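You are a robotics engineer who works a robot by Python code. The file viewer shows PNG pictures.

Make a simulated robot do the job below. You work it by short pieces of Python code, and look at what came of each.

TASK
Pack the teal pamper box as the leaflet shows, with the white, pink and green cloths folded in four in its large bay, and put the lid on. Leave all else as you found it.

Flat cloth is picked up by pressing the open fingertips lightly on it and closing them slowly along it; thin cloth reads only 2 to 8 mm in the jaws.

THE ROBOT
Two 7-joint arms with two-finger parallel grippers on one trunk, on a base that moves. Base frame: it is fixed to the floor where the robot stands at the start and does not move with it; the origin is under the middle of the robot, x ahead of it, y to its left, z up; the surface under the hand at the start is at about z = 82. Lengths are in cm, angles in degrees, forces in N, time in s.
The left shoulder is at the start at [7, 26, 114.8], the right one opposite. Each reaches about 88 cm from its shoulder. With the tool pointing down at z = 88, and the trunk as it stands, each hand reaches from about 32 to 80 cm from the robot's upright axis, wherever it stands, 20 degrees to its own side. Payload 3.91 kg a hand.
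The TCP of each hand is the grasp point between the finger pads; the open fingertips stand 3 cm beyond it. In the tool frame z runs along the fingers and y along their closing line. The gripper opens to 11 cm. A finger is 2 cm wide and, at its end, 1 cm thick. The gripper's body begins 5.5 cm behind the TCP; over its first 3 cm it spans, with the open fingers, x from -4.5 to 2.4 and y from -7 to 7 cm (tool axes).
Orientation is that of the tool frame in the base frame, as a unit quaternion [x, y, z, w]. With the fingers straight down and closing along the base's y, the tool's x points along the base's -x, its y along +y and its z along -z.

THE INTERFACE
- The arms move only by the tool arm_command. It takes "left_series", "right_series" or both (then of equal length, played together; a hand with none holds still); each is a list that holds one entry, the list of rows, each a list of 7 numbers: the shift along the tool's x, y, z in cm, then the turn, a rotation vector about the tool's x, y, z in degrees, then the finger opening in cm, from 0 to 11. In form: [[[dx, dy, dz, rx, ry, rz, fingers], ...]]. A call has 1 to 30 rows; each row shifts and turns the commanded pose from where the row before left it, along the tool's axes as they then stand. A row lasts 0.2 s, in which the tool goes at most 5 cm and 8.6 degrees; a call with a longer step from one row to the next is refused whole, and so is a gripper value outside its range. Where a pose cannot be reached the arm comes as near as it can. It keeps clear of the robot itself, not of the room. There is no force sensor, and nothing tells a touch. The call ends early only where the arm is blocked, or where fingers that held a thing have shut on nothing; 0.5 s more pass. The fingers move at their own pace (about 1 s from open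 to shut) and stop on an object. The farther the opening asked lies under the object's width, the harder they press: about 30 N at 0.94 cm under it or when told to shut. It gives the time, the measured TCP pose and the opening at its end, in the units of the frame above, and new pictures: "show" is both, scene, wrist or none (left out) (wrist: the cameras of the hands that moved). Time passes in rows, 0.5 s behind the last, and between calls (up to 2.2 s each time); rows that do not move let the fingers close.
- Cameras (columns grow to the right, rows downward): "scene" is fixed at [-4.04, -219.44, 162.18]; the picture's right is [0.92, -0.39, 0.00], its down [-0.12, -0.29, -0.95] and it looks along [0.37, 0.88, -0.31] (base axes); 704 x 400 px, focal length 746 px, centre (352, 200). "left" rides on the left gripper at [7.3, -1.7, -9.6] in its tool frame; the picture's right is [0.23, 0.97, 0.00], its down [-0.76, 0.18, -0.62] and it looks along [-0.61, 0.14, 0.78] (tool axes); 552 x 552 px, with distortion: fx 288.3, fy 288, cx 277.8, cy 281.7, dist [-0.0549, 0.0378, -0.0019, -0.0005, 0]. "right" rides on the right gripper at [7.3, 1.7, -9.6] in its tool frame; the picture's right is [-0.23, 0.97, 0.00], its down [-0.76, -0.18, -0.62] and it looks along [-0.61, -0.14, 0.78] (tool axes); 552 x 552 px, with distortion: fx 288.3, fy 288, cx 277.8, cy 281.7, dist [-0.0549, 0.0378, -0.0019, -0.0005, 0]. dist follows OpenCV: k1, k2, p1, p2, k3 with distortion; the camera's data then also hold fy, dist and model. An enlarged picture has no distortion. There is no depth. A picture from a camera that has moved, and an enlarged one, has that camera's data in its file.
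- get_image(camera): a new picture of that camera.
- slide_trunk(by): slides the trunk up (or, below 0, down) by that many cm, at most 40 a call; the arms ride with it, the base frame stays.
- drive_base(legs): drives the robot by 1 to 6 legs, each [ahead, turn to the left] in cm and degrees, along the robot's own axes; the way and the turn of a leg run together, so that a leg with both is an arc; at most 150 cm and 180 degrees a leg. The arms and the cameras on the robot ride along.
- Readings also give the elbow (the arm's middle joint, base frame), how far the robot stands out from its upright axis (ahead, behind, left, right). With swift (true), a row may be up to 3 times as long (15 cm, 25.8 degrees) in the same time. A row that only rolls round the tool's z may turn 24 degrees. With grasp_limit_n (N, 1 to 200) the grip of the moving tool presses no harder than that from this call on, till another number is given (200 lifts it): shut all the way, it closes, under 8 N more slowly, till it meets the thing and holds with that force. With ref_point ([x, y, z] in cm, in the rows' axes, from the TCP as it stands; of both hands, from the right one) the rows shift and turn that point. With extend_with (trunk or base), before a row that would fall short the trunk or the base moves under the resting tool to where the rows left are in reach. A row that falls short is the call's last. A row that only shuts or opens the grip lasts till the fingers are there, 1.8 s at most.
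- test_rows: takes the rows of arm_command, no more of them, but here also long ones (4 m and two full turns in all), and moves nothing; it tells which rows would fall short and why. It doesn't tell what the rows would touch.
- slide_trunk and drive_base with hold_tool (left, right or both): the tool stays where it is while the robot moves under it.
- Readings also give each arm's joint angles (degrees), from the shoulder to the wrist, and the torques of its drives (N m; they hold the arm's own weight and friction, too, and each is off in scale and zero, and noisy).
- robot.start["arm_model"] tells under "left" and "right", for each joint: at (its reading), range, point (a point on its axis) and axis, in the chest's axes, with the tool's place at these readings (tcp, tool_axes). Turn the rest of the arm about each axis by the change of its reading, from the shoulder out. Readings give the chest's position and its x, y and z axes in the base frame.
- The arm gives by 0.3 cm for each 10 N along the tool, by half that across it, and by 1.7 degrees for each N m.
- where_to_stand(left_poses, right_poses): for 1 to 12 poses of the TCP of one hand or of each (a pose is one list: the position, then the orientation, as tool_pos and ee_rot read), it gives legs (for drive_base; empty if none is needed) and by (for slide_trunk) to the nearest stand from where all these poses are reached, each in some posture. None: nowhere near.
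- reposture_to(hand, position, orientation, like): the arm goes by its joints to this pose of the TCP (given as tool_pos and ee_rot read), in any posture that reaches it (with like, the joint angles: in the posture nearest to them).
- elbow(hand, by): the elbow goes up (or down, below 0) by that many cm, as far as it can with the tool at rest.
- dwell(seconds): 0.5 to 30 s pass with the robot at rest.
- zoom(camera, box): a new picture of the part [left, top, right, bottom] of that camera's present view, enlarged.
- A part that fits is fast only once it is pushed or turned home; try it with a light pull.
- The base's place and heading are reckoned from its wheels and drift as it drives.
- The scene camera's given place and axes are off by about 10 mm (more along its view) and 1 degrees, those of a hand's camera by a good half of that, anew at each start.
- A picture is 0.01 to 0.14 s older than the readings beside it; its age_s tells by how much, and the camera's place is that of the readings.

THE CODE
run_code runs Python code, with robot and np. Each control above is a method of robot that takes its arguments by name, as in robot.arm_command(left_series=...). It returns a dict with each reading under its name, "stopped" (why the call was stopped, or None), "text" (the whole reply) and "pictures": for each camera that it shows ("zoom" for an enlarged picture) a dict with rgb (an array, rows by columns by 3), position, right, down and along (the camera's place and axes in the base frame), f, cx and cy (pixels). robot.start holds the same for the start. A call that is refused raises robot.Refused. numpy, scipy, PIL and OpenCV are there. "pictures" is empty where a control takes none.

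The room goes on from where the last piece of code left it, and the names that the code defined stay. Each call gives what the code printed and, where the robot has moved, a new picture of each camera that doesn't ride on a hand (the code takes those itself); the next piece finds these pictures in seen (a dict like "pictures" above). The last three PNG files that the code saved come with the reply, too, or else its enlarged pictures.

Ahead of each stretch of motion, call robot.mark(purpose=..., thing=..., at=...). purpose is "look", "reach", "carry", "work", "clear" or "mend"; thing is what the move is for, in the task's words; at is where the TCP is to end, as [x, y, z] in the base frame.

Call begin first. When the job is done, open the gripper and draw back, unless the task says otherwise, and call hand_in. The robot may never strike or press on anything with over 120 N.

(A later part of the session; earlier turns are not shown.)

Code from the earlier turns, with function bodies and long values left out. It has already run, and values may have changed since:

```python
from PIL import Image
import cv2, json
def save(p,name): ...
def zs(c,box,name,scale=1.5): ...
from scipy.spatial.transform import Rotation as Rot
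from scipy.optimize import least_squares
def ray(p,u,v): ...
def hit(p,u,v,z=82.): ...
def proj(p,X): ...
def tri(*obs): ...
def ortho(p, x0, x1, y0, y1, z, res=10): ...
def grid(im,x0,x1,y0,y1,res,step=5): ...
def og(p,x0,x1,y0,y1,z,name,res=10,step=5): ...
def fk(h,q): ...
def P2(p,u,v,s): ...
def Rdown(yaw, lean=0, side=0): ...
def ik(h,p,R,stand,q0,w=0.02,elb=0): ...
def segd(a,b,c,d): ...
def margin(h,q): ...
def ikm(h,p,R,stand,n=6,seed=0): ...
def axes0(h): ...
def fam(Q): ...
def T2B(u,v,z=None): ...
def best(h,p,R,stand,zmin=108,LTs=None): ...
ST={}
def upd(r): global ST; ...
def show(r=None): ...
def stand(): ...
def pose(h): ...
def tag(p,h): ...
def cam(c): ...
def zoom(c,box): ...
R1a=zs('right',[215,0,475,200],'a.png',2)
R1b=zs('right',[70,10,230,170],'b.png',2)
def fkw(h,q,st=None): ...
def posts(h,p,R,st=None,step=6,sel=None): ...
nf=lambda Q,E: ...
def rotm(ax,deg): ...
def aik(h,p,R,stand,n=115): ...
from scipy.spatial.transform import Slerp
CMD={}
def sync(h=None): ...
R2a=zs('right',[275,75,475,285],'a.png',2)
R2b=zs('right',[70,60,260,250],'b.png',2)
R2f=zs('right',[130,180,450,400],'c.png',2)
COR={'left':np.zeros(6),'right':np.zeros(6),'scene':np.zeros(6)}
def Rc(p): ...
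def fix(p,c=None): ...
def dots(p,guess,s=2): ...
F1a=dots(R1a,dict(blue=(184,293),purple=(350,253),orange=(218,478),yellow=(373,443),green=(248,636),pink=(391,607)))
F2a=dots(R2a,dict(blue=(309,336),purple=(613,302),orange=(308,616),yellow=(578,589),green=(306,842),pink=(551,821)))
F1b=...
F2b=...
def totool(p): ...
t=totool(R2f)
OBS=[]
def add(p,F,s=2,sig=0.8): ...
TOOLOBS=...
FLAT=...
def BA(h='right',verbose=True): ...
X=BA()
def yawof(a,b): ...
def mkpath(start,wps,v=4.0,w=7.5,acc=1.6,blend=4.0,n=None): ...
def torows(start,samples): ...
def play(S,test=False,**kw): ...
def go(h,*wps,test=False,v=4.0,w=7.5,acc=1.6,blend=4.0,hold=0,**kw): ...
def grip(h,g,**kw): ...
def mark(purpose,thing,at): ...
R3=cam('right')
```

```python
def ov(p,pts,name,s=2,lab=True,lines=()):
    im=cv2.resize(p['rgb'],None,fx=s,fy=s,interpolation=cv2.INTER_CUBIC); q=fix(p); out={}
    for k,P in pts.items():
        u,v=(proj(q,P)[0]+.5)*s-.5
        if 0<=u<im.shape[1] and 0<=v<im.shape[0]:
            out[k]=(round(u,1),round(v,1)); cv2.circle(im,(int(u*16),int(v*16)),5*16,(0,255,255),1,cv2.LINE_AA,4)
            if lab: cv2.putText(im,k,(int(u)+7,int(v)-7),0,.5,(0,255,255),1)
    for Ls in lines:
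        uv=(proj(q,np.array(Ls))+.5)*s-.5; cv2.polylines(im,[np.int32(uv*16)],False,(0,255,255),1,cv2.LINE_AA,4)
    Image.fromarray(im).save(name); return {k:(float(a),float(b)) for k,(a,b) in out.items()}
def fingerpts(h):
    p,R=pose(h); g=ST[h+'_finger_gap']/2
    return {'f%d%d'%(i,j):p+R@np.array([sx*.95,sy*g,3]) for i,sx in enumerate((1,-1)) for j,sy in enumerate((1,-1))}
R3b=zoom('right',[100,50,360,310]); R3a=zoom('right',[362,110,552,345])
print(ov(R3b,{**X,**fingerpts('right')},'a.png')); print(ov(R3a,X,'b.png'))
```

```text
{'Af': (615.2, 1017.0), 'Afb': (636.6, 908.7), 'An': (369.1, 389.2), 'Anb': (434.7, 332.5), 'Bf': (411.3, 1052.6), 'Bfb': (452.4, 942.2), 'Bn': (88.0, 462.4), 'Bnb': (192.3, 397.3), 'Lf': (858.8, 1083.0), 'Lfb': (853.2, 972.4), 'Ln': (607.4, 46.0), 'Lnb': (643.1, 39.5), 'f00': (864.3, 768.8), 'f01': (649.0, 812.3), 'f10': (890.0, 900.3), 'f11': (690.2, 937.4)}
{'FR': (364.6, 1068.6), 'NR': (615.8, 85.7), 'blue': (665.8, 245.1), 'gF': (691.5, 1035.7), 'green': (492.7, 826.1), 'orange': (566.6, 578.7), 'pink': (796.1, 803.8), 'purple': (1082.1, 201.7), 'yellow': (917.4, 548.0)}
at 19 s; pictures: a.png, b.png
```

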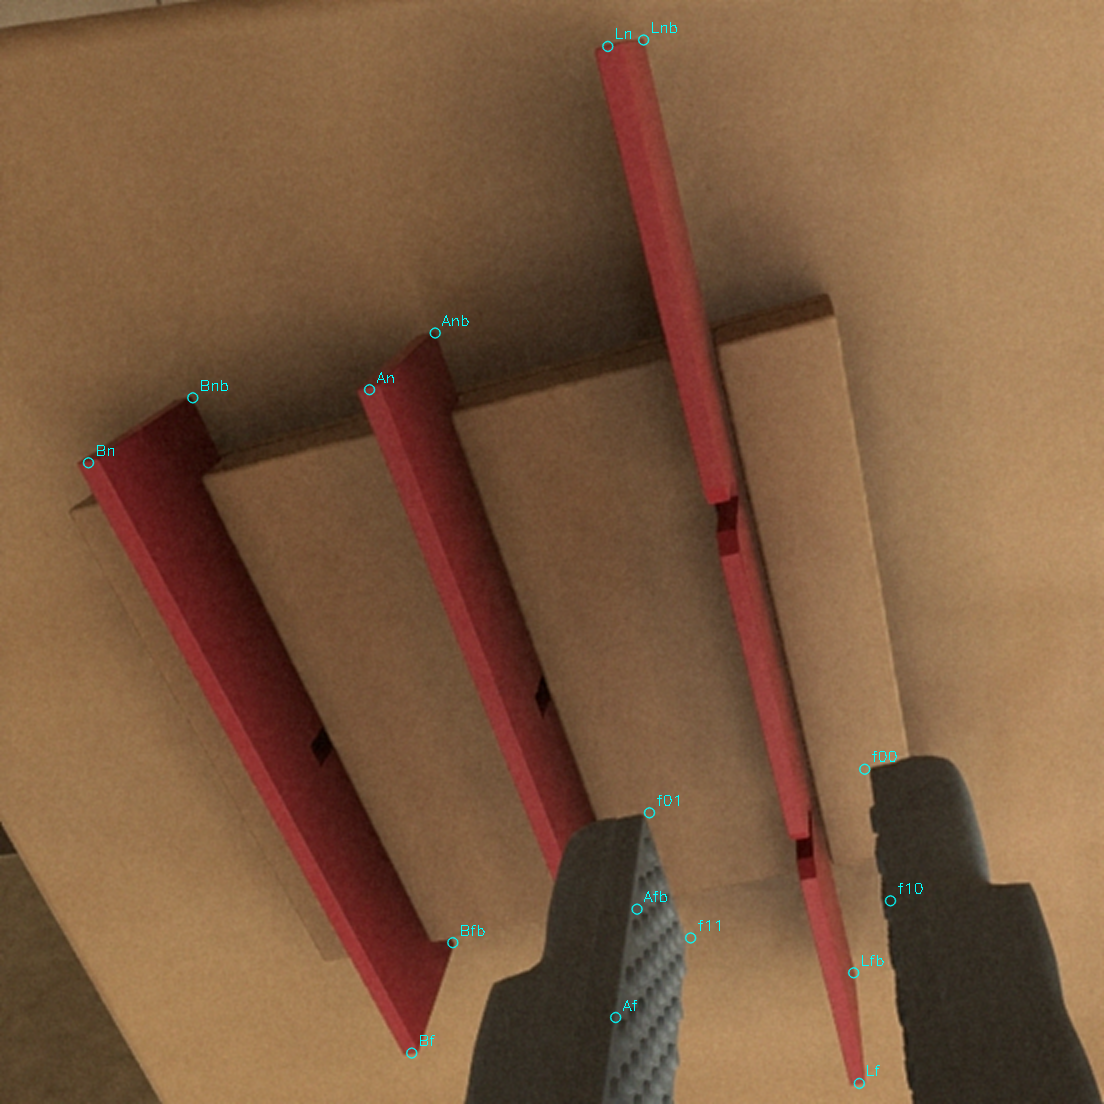

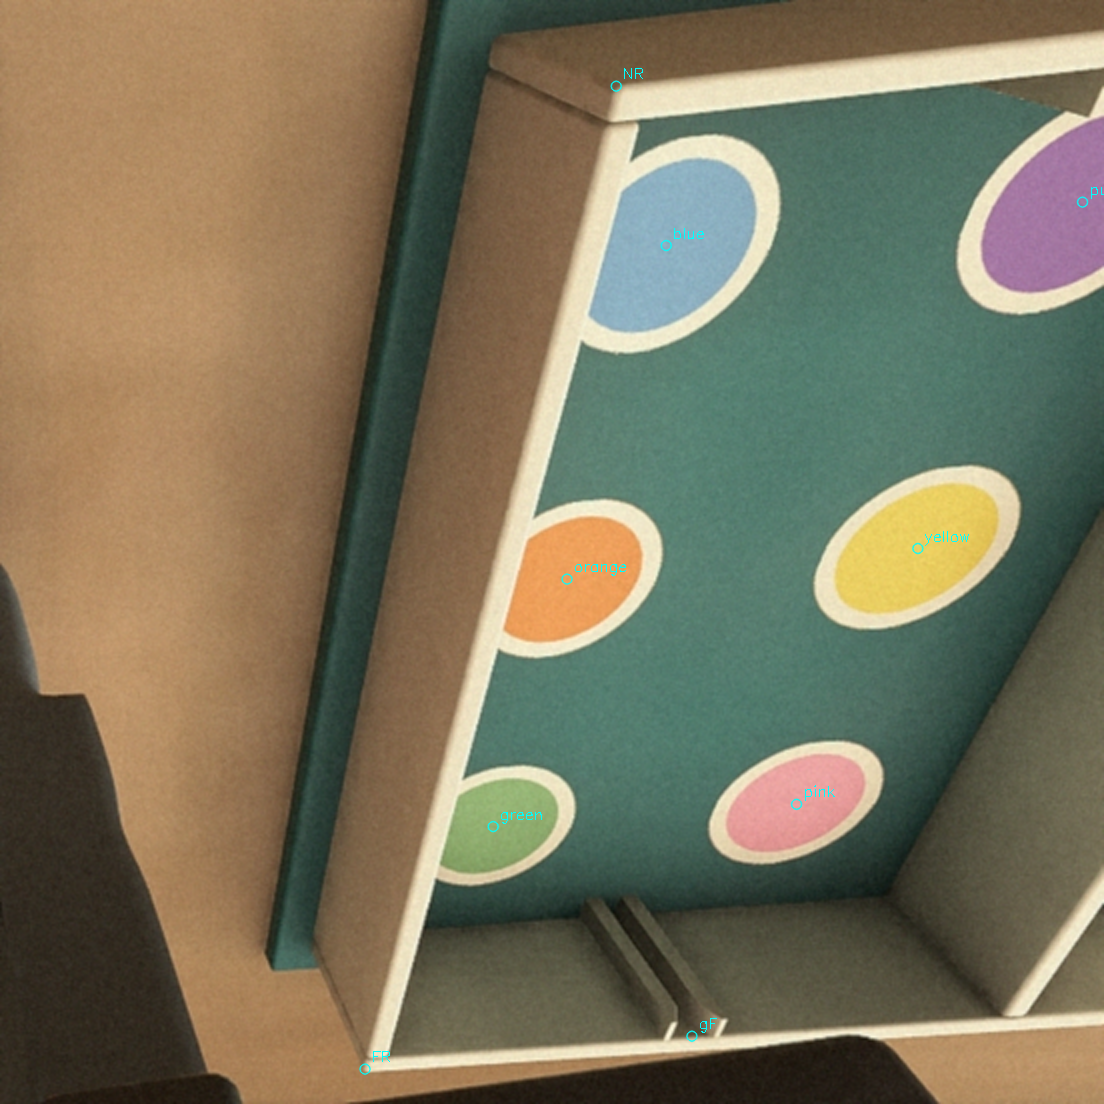

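```python
go('right',([57.79,-57.71,87.3],Rdown(19.8),2.4),v=3)
mark('work','long divider',[57.79,-57.71,87.3])
grip('right',0,grasp_limit_n=25)
R4=zoom('right',[150,20,400,270]); ov(R4,{**X,**fingerpts('right')},'a.png')
G_L=pose('right')
```

```text
right rows 4 at [ 57.78 -57.58  87.31] err [-0.01  0.13  0.01] rot [-0.09 -0.13  0.12] gap 2.6 q [78.4, 68.2, -120.7, 101.6, -49.7, -12.0, 115.7] trunk 134.08
["right joints allow a turn about the tool's z of: [60.0, -290.0]"]
right rows 1 at [ 57.8  -57.58  87.29] err [ 0.01  0.13 -0.01] rot [-0.09 -0.13  0.12] gap 0.2 q [78.4, 68.1, -120.7, 101.5, -49.7, -11.9, 115.7] trunk 134.08
["right joints allow a turn about the tool's z of: [60.0, -290.0]"]
at 21 s; pictures: scene, a.png
```

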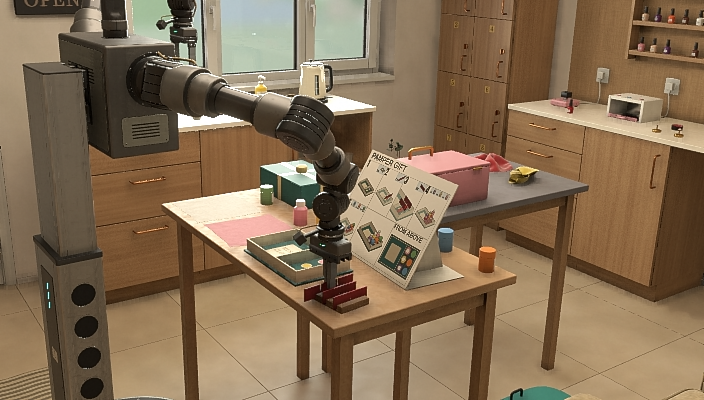

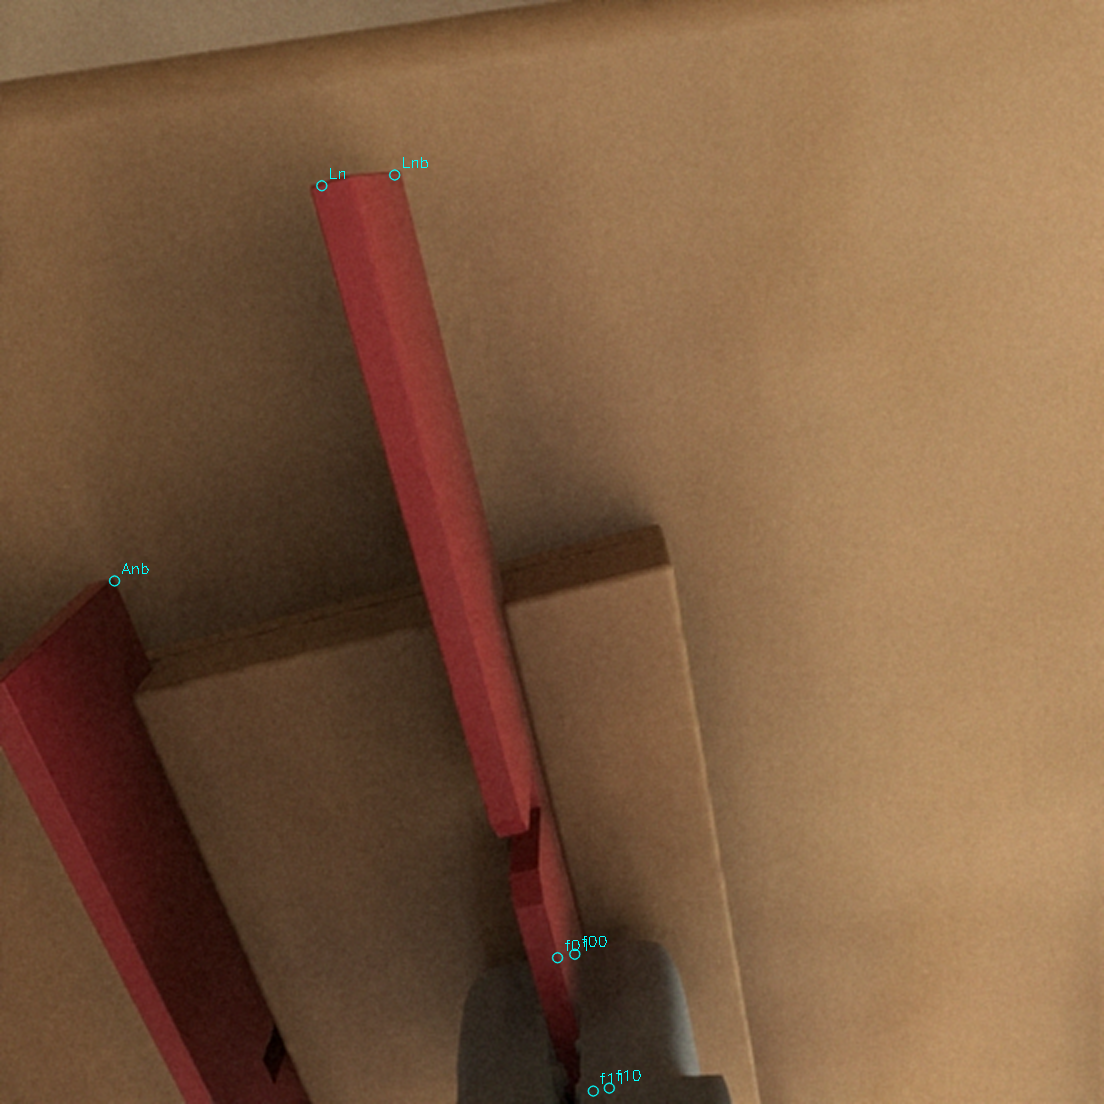

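```python
BC=(X['orange']+X['yellow'])/2*0.5+(X['gN']+X['gF'])/4; BC[2]=82.38; BY=12.95; print(BC)
mark('carry','long divider',[*BC[:2],87.4])
go('right',([57.79,-57.71,93.5],),([*BC[:2],93.5],Rdown(BY)),([*BC[:2],91.2],),blend=2.5)
R5=cam('right'); save(R5,'c.png')
def held(Xd,G,h='right'):
    p,R=pose(h); return {k:p+R@(G[1].T@(v-G[0])) for k,v in Xd.items()}
Hl=held({k:X[k] for k in ('Ln','Lf','Lnb','Lfb')},G_L)
R5a=zoom('right',[180,20,280,120]); print(ov(R5a,{**X,**Hl},'a.png'))
R5b=zoom('right',[230,240,370,380]); print(ov(R5b,{**X,**Hl},'b.png'))
```

```text
[ 58.65 -41.49  82.38]
right rows 9 at [ 58.61 -41.39  91.28] err [-0.04  0.1   0.08] rot [ 0.25 -0.2   0.38] gap 0.2 q [82.0, 49.8, -114.5, 110.8, -62.3, -15.4, 150.3] trunk 133.79
["right joints allow a turn about the tool's z of: [20.0, -330.0]"]
{'Ln': (469.0, 457.7), 'Lnb': (651.8, 431.4), 'gN': (649.2, 427.5)}
{'FR': (3.2, 751.9), 'Lf': (606.8, 988.3), 'Lfb': (589.7, 677.6), 'gF': (572.5, 640.0), 'green': (231.7, 271.2), 'pink': (783.6, 173.3)}
at 23 s; pictures: scene, c.png, a.png, b.png
```

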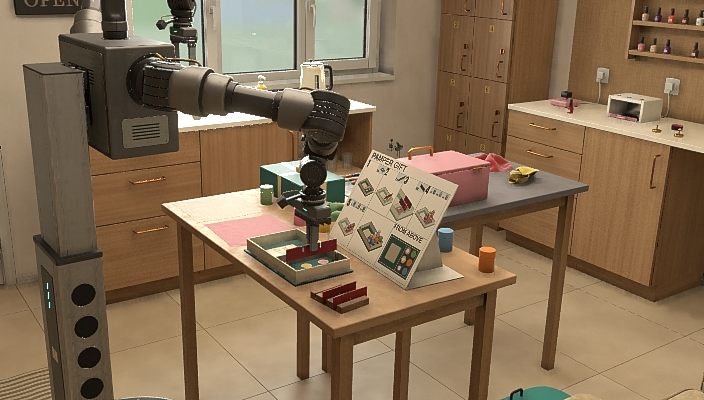

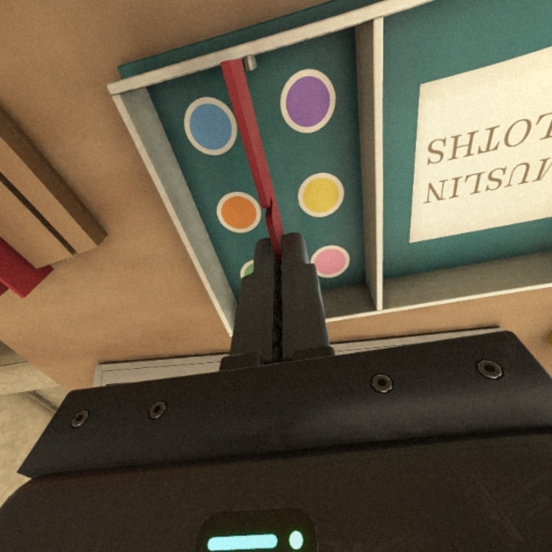

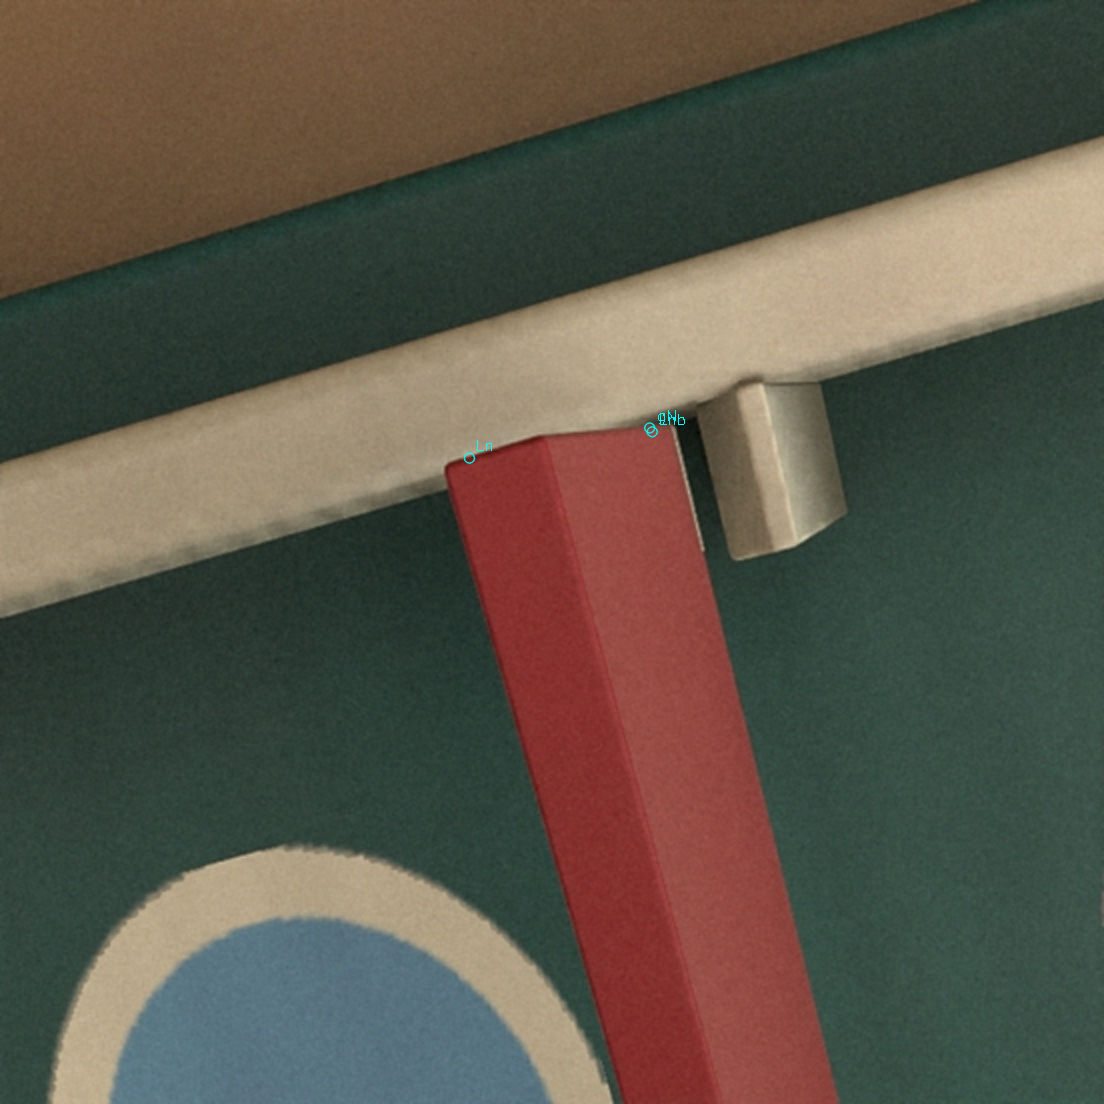

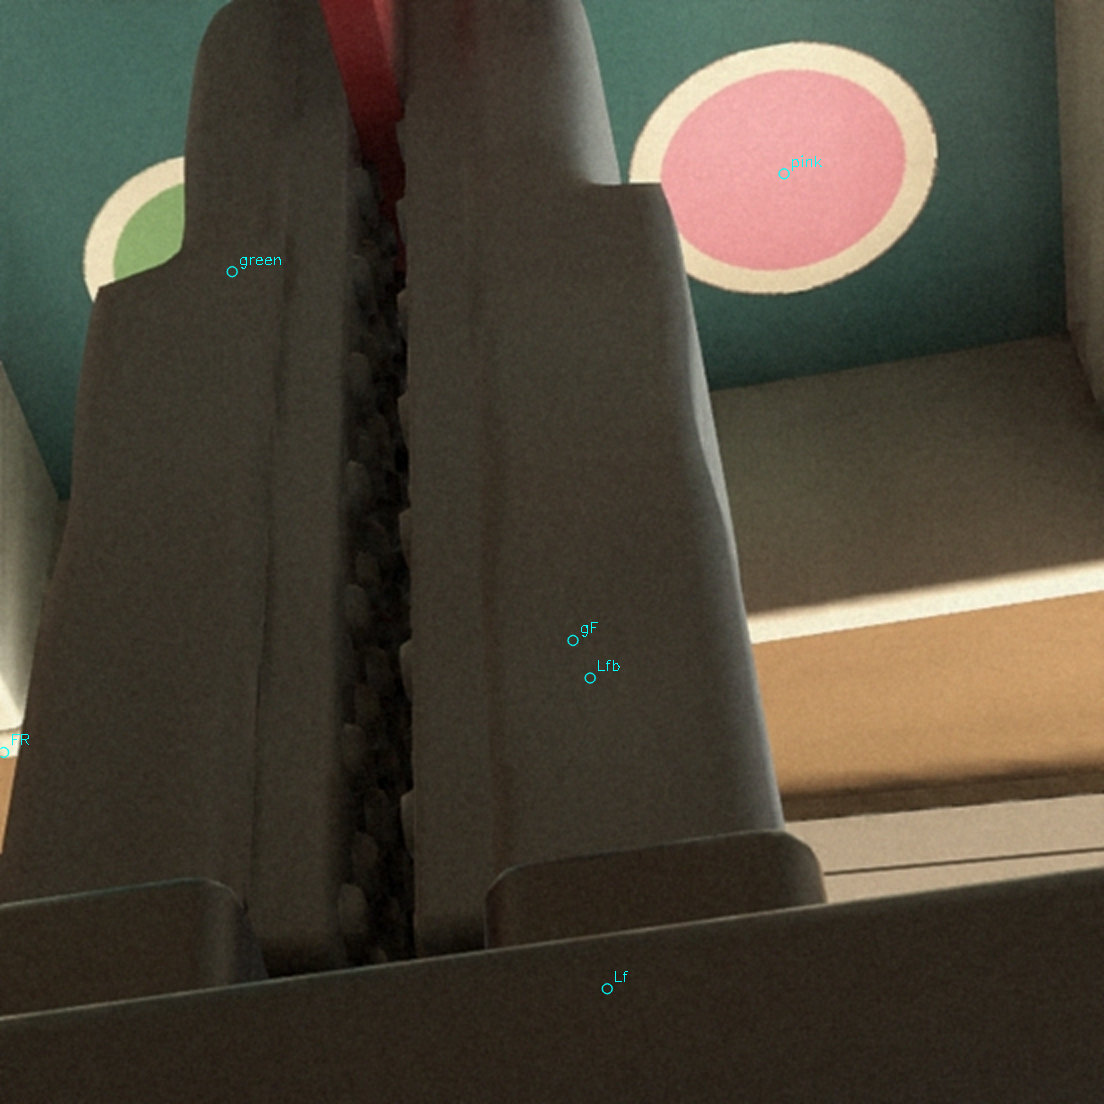

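```python
R5c=zoom('right',[150,20,390,290]); print(ov(R5c,{**X,**Hl},'a.png'))
def autodots(p,X,names):
    q=fix(p); g={k:(proj(q,X[k])[0]+.5)*2-.5 for k in names}; F=dots(p,g)
    for k in F: print(k,np.array(F[k])-g[k], hit(*P2(q,*F[k],2),X[k][2])-X[k])
    return F
F5c=autodots(R5c,X,['blue','purple','orange','yellow'])
q=fix(R5a); cb=lambda P:Rot.from_euler('z',-BY,degrees=True).apply(P-BC)
for n,(u,v),z in (('rib+',(757,381),85.67),('wall in',(200,541),85.67),('wall in',(1000,318),85.67),('wall out',(400,345),85.67),('div bot +',(673,424),86.3),('div top +',(545,435),89.73),('div top -',(446,466),89.73),('top + far',(716,1100),89.73),('top - far',(620,1100),89.73)):
    print(n,cb(hit(*P2(q,u,v,2),z)))
for k in X: print(k,cb(X[k]),end=' ')
Sz=zs('scene',[270,225,360,276],'b.png',2)
```

```text
{'Ln': (357.3, 170.5), 'Lnb': (425.3, 160.7), 'blue': (309.6, 440.3), 'gN': (424.4, 159.3), 'green': (509.0, 1041.2), 'orange': (426.1, 790.9), 'pink': (794.1, 990.6), 'purple': (705.4, 337.6), 'yellow': (757.0, 720.7)}
blue [-0.63 -3.5 ] [-0.04 -0.    0.  ]
purple [ 0.55 -3.99] [-0.05  0.    0.  ]
orange [-0.58 -1.45] [-0.03 -0.01  0.  ]
yellow [ 0.16 -1.92] [-0.03 -0.    0.  ]
rib+ [-8.12  0.48  3.29]
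wall in [-8.13 -1.77  3.29]
wall in [-8.1   1.41  3.29]
wall out [-8.52 -0.8   3.29]
div bot + [-8.06  0.19  3.92]
div top + [-8.07  0.19  7.35]
div top - [-8.07 -0.1   7.35]
top + far [-6.41  0.18  7.35]
top - far [-6.47 -0.11  7.35]
Af [  1.36 -18.97   3.37] Afb [  1.37 -18.86  -0.06] An [ -9.33 -20.22   3.37] Anb [ -9.35 -20.11  -0.06] Bf [  1.83 -22.92   3.37] Bfb [  1.83 -22.84  -0.06] Bn [ -8.86 -24.21   3.37] Bnb [ -8.87 -24.09  -0.06] FR [ 8.49 -5.89  3.29] Lf [  3.45 -14.64   3.37] Lfb [  3.48 -14.55  -0.06] Ln [-12.42 -16.57   3.37] Lnb [-12.43 -16.44  -0.06] NR [-8.47 -5.9   3.29] PN [-8.04  5.71  3.29] blue [-5.48 -2.85 -0.  ] gF [8.13 0.02 3.29] gN [-8.08  0.04  3.29] green [ 5.46 -2.86 -0.  ] lab1 [-5.    8.78 -0.  ] lab4 [ 5.01  8.82 -0.  ] orange [-0.03 -2.85 -0.  ] pink [ 5.48  2.81 -0.01] purple [-5.48  2.8  -0.  ] yellow [-0.02  2.8   0.  ]
at 23 s; pictures: a.png, b.png
```

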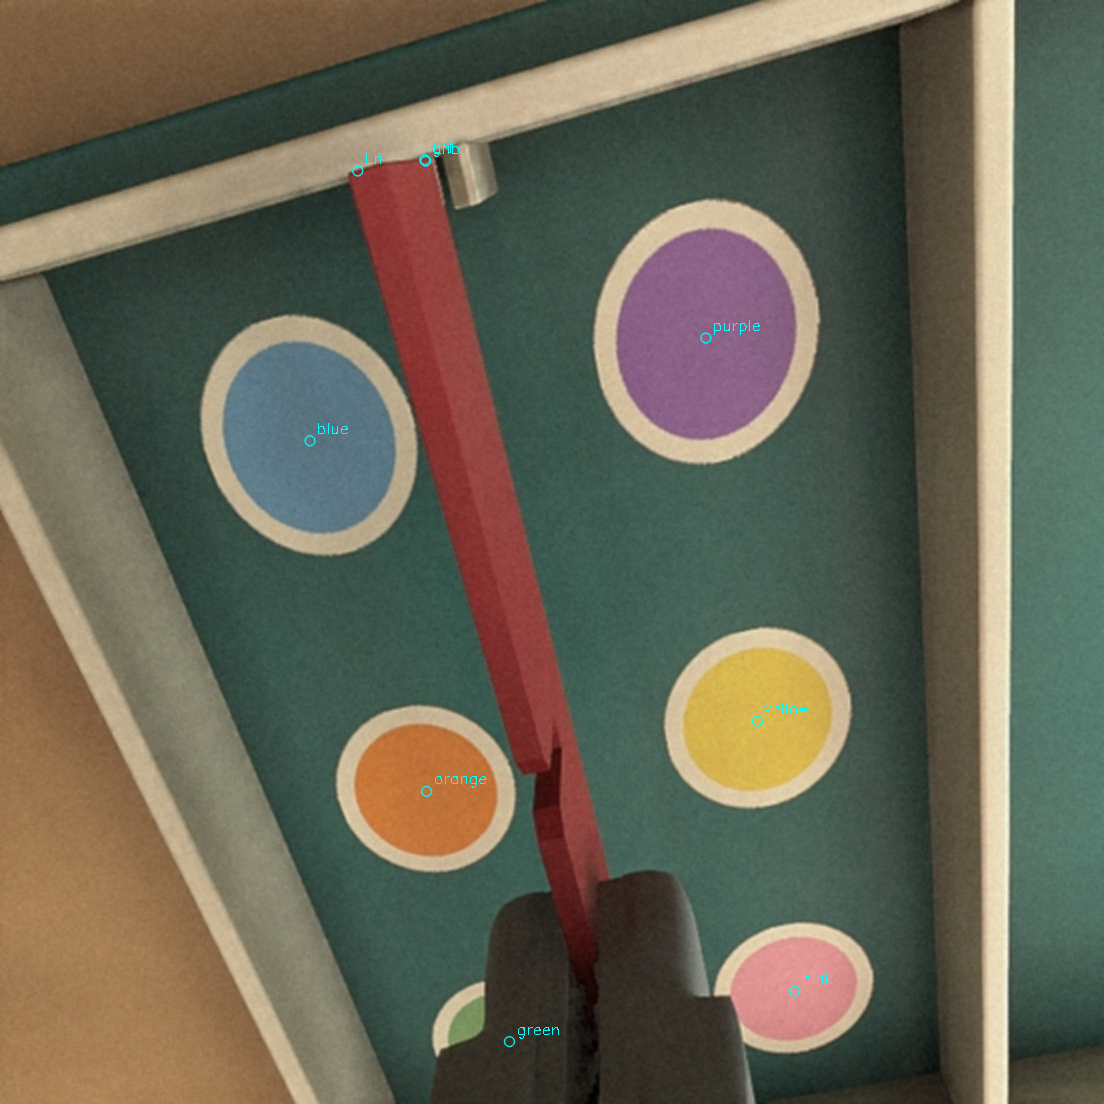

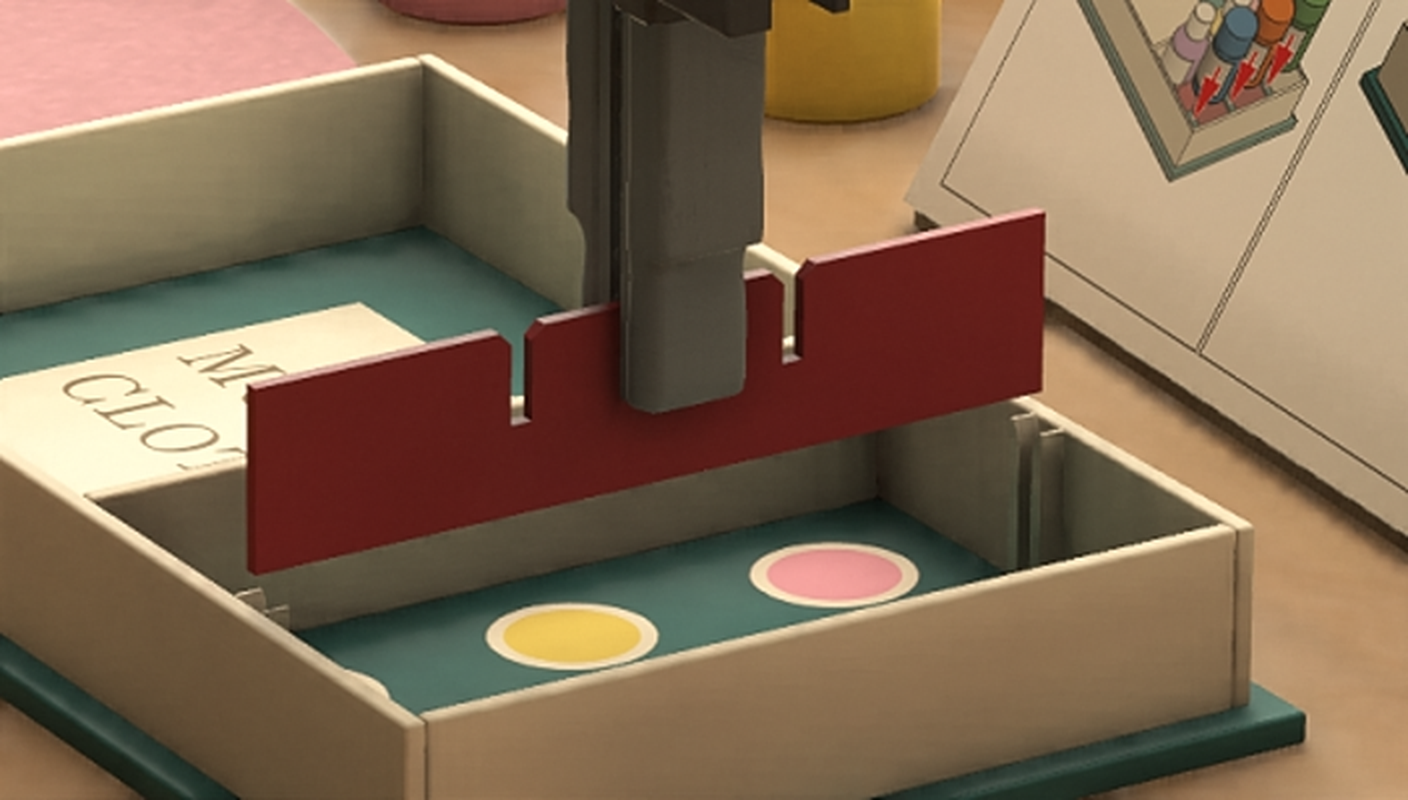

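```python
bx=lambda u,v,z:BC+Rot.from_euler('z',BY,degrees=True).apply([u,v,0])+[0,0,z-BC[2]]
mark('work','long divider',bx(0,0,87.35))
go('right',(bx(0.04,-0.05,89.9),Rdown(BY-0.2)),v=0.8)
Sz=zs('scene',[270,225,360,276],'b.png',2)
R6=zoom('right',[150,20,390,290]); ov(R6,{**X,**held({k:X[k] for k in ('Ln','Lf','Lnb','Lfb')},G_L)},'a.png')
```

```text
right rows 2 at [ 58.67 -41.43  89.97] err [-0.04  0.1   0.07] rot [ 0.25 -0.2  -0.01] gap 0.2 q [80.3, 49.3, -114.6, 109.1, -61.0, -16.1, 149.5] trunk 133.79
["right joints allow a turn about the tool's z of: [20.0, -320.0]"]
at 24 s; pictures: scene, b.png, a.png
```

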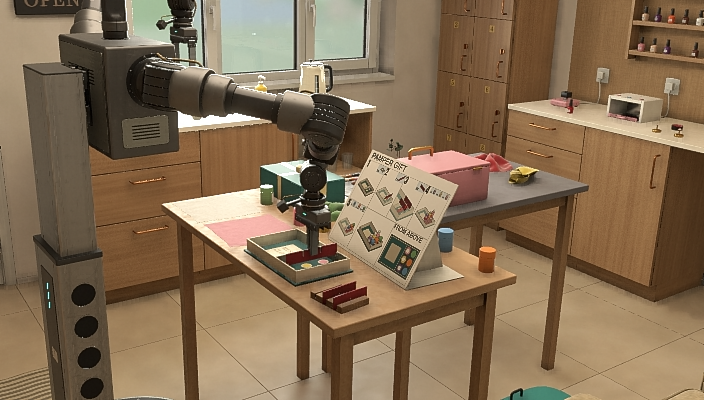

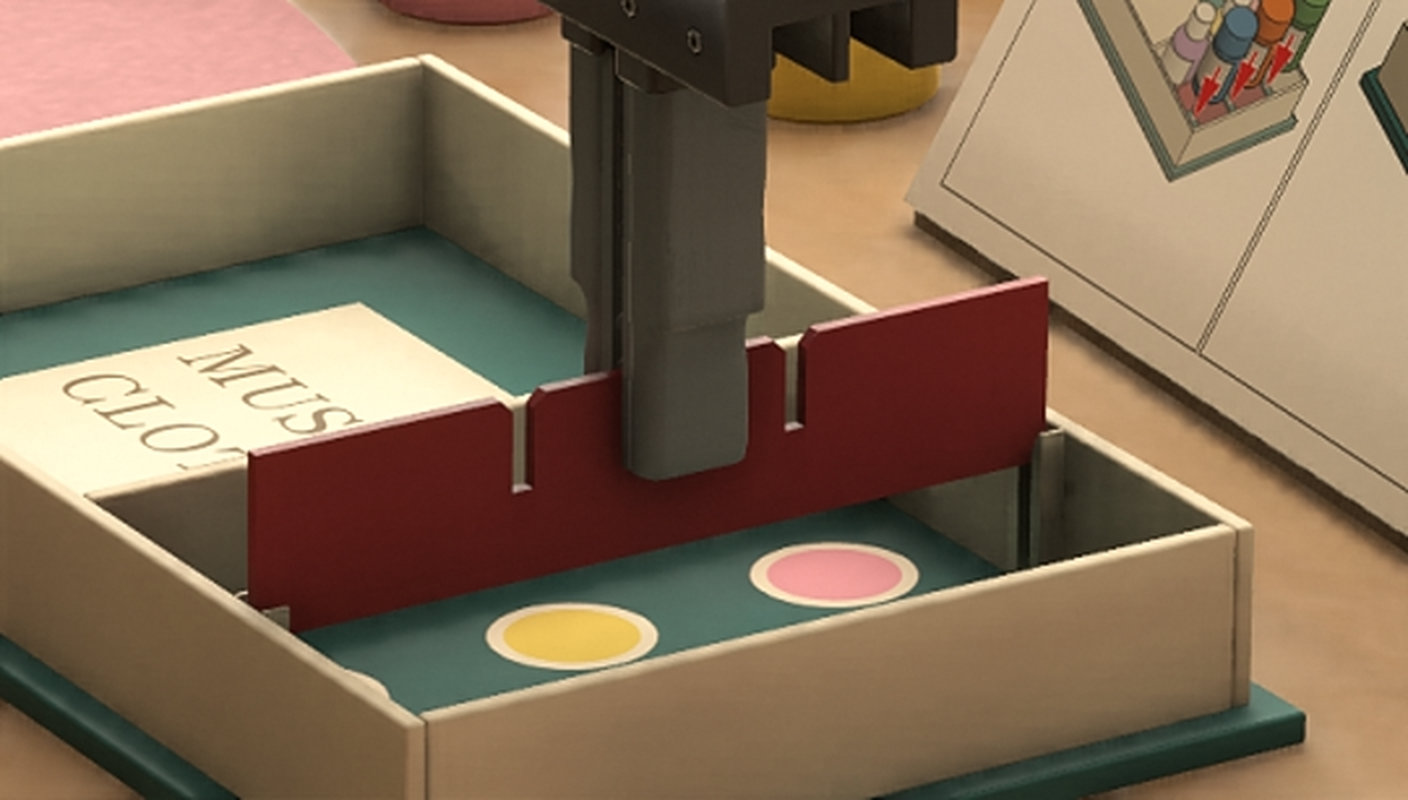

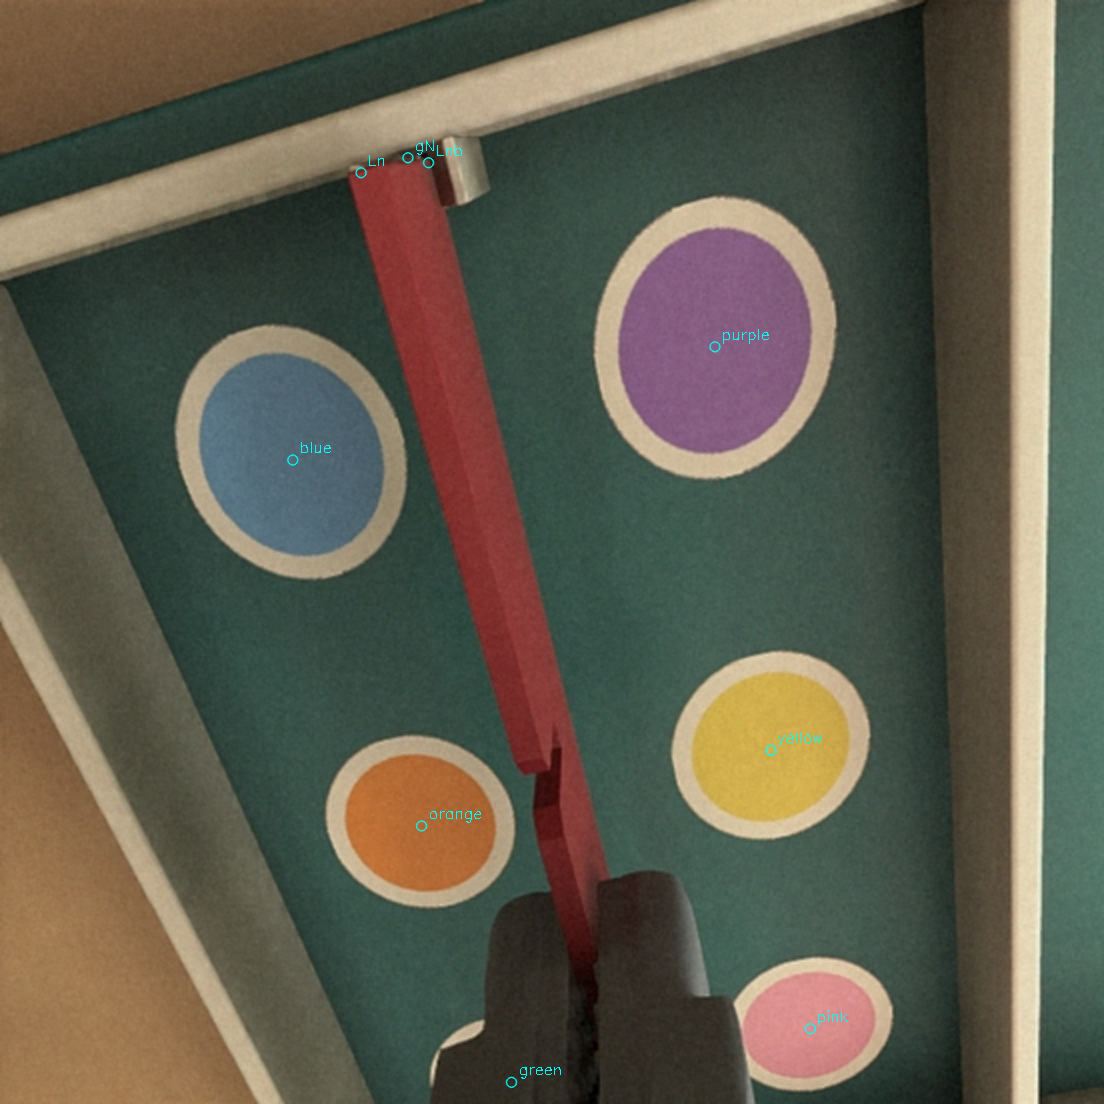

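```python
print(ST['right_joint torques'])
go('right',(bx(0.04,-0.05,86.95),),v=1.2); print(ST['right_joint torques'])
Sz=zs('scene',[270,225,360,276],'b.png',2)
R7=zoom('right',[150,20,390,290]); ov(R7,{**X,**held({k:X[k] for k in ('Ln','Lf','Lnb','Lfb')},G_L)},'a.png')
```

```text
[17.14, 0.91, 6.86, 1.42, 0.16, -0.14, 0.12]
right rows 3 at [ 58.66 -41.42  87.27] err [-0.05  0.11  0.32] rot [ 0.13 -0.1  -0.01] gap 0.2 q [76.6, 48.0, -114.7, 105.2, -58.1, -17.3, 146.7] trunk 133.8
["right joints allow a turn about the tool's z of: [30.0, -320.0]"]
[15.56, 0.72, 5.7, 1.56, 0.41, 0.19, 0.12]
at 25 s; pictures: scene, b.png, a.png
```

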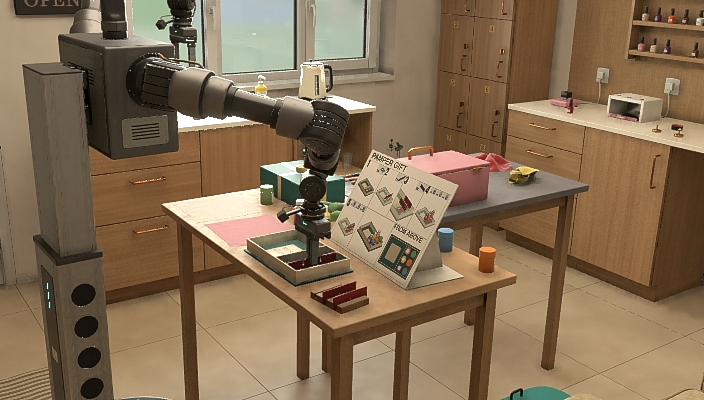

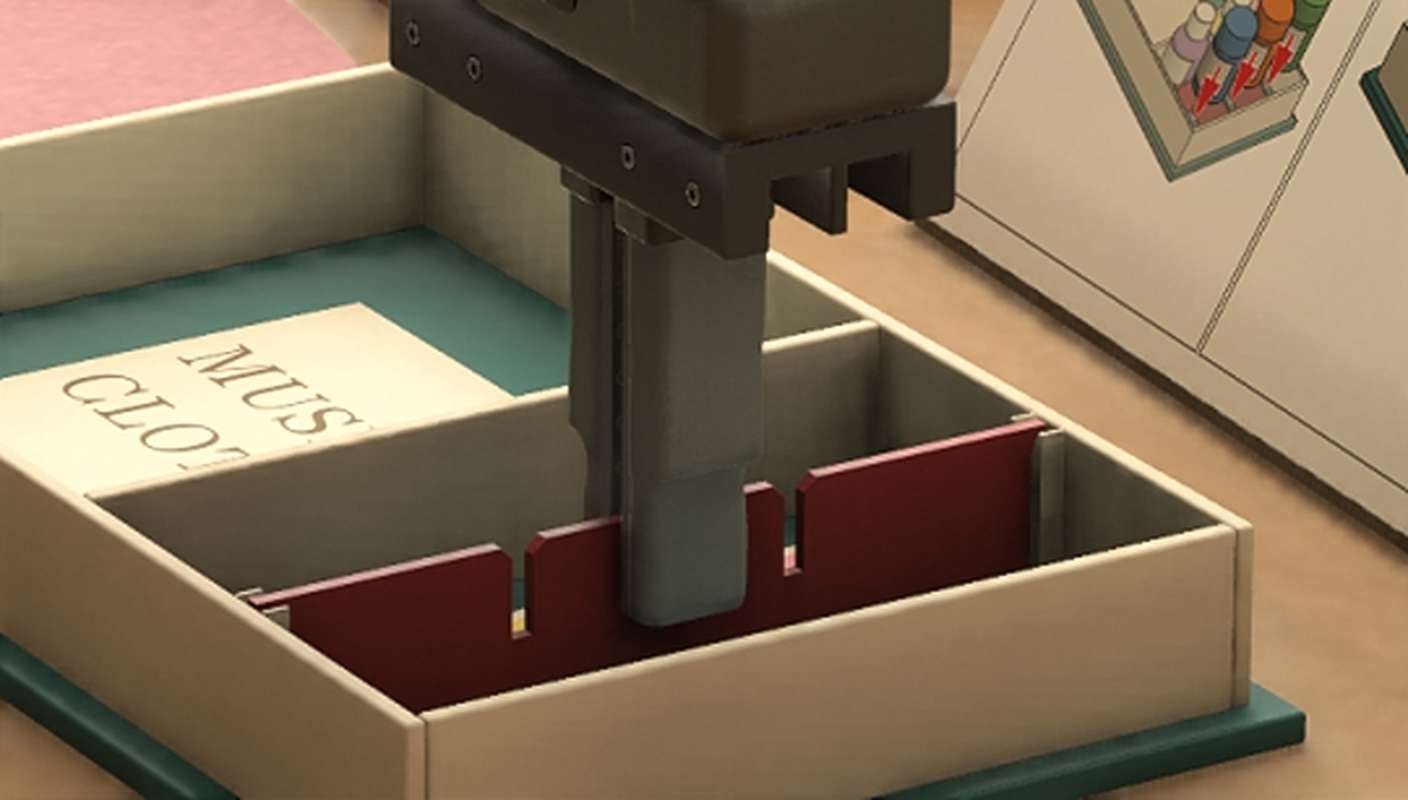

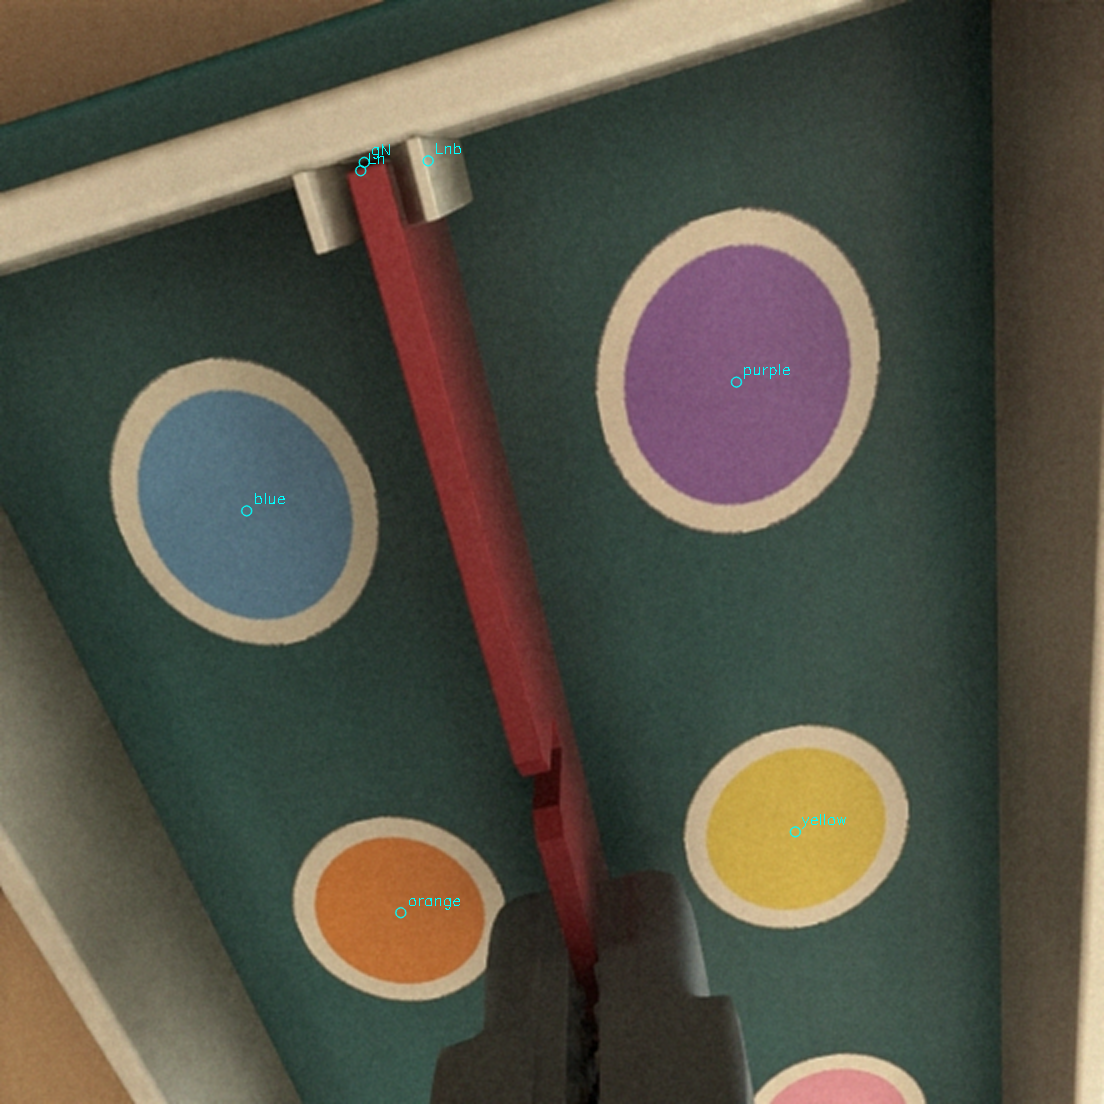

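```python
mark('clear','long divider',bx(0,0,92))
go('right',(bx(0.04,-0.05,87.25),None,2.4),hold=1)
mark('reach','first short divider',[59.16,-61.48,87.4])
go('right',(bx(0,0,92.5),),([59.16,-61.48,92.5],Rdown(19.75)),([59.16,-61.48,90.5],),blend=2.5)
R8=zoom('right',[140,70,380,310]); print(ov(R8,{**X,**fingerpts('right')},'a.png'))
```

```text
right rows 2 at [ 58.66 -41.41  87.34] err [-0.05  0.12  0.09] rot [ 0.13 -0.1  -0.01] gap 2.39 q [76.7, 48.1, -114.6, 105.5, -58.3, -17.3, 146.8] trunk 133.78
["right joints allow a turn about the tool's z of: [30.0, -320.0]"]
right rows 10 at [ 59.13 -61.38  90.5 ] err [-0.03  0.1   0.  ] rot [ 0.06 -0.34 -0.17] gap 2.39 q [82.4, 73.6, -117.8, 99.9, -55.4, -7.8, 110.1] trunk 133.76
["right joints allow a turn about the tool's z of: [60.0, -280.0]"]
{'Af': (724.5, 1071.2), 'Afb': (720.6, 932.6), 'An': (523.4, 289.6), 'Anb': (552.6, 224.1), 'Bfb': (493.5, 973.0), 'Bn': (148.2, 387.8), 'Bnb': (239.1, 308.9), 'Lfb': (972.4, 1006.0), 'f00': (743.3, 743.2), 'f01': (528.9, 786.4), 'f10': (771.8, 885.6), 'f11': (572.7, 922.4)}
at 29 s; pictures: scene, a.png
```

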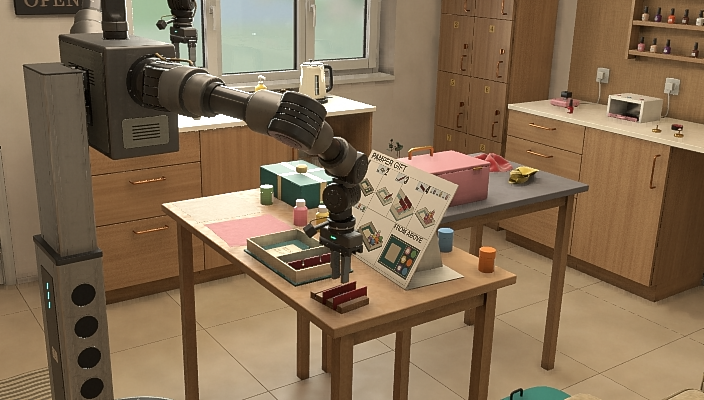

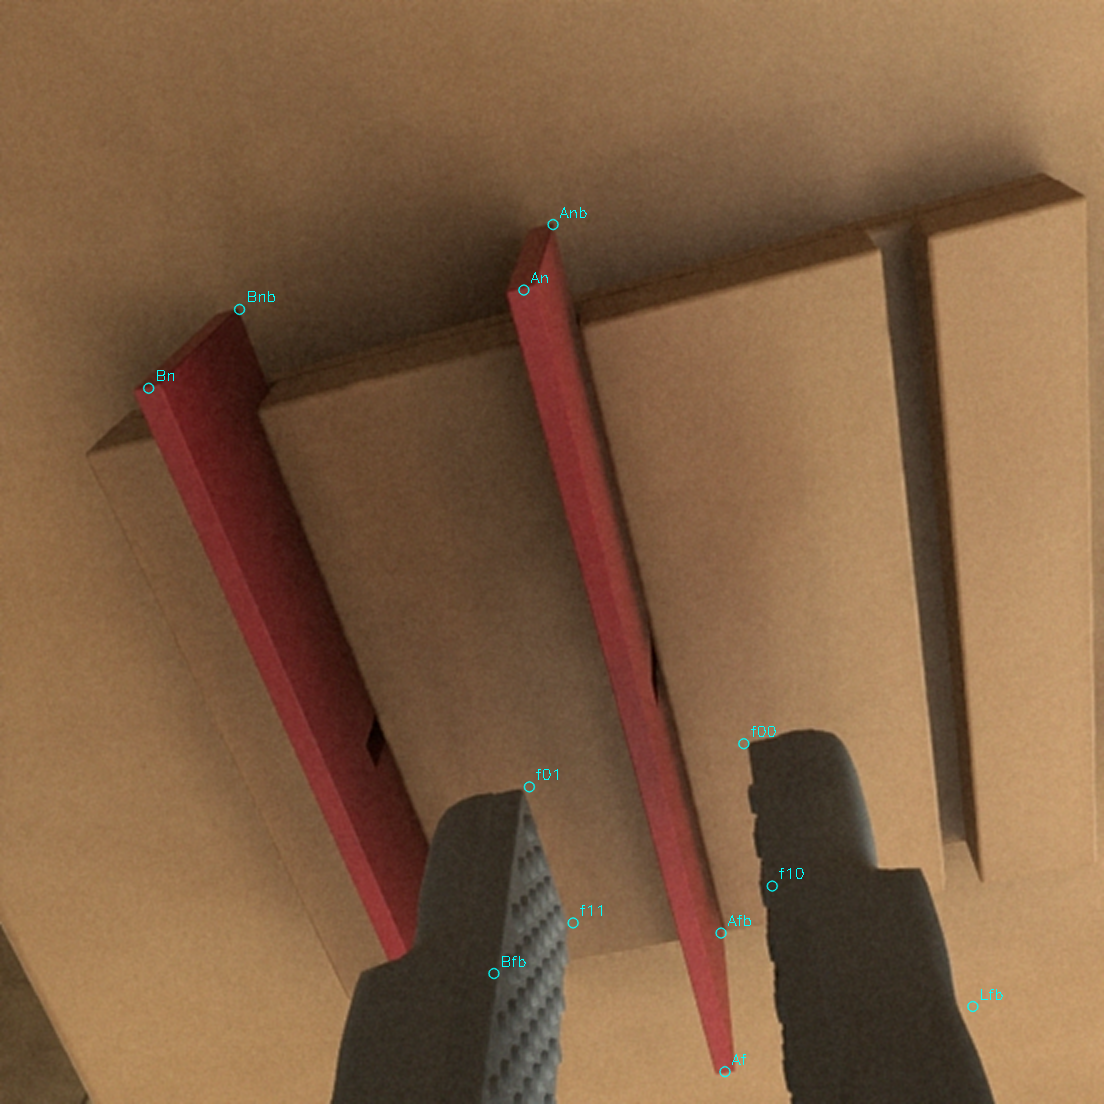

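```python
sync('right')
e=np.array([np.cos(np.radians(19.75)),np.sin(np.radians(19.75)),0])
gA=(X['An']+X['Af'])/2+2*e; gA[2]=87.3; gA[1]-=0.02
mark('reach','first short divider',gA)
go('right',(gA+[0,0,2],Rdown(19.75)),(gA,),v=2.5,blend=1.5)
mark('work','first short divider',gA)
grip('right',0); G_A=pose('right')
mark('carry','first short divider',bx(2.73,2,87.3))
sync('right')
go('right',(gA+[0,0,5.5],),(bx(2.73,2,93.3),Rdown(BY+90)),(bx(2.73,2,91.3),),blend=2.5)
def heldA(): return held({k:X[k] for k in ('An','Af','Anb','Afb')},G_A)
R9=zoom('right',[130,30,430,330]); print(ov(R9,{**X,**heldA(),'sF':bx(2.73,0,85.72),'sN':bx(-2.73,0,85.72)},'a.png'))
Sz=zs('scene',[270,225,360,276],'b.png',2)
```

```text
right rows 3 at [ 60.98 -60.82  87.29] err [-0.06  0.   -0.01] rot [0.32 0.17 0.4 ] gap 2.39 q [79.4, 68.0, -120.4, 92.4, -49.9, -5.1, 108.7] trunk 133.79
["right joints allow a turn about the tool's z of: [60.0, -280.0]"]
right rows 1 at [ 61.02 -60.85  87.26] err [-0.02 -0.03 -0.04] rot [0.32 0.17 0.4 ] gap 0.22 q [79.3, 68.1, -120.3, 92.3, -49.8, -5.1, 108.6] trunk 133.79
["right joints allow a turn about the tool's z of: [60.0, -280.0]"]
right rows 16 at [ 60.97 -38.89  91.23] err [ 0.1   0.03 -0.07] rot [-0.34  0.12 -0.36] gap 0.22 q [86.1, 43.3, -120.3, 105.5, -59.0, -11.1, 62.6] trunk 133.83
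["right joints allow a turn about the tool's z of: [110.0, -240.0]"]
{'Af': (610.2, 1056.6), 'Afb': (606.3, 916.0), 'An': (390.8, 205.9), 'Anb': (435.0, 178.0), 'blue': (1040.6, 211.2), 'gF': (200.2, 687.1), 'green': (330.8, 400.4), 'lab1': (986.1, 859.1), 'lab4': (530.6, 943.3), 'orange': (668.9, 310.5), 'pink': (433.4, 713.2), 'purple': (1022.6, 584.5), 'yellow': (716.9, 651.0), 'sF': (535.7, 610.3), 'sN': (913.0, 523.7)}
at 35 s; pictures: scene, a.png, b.png
```

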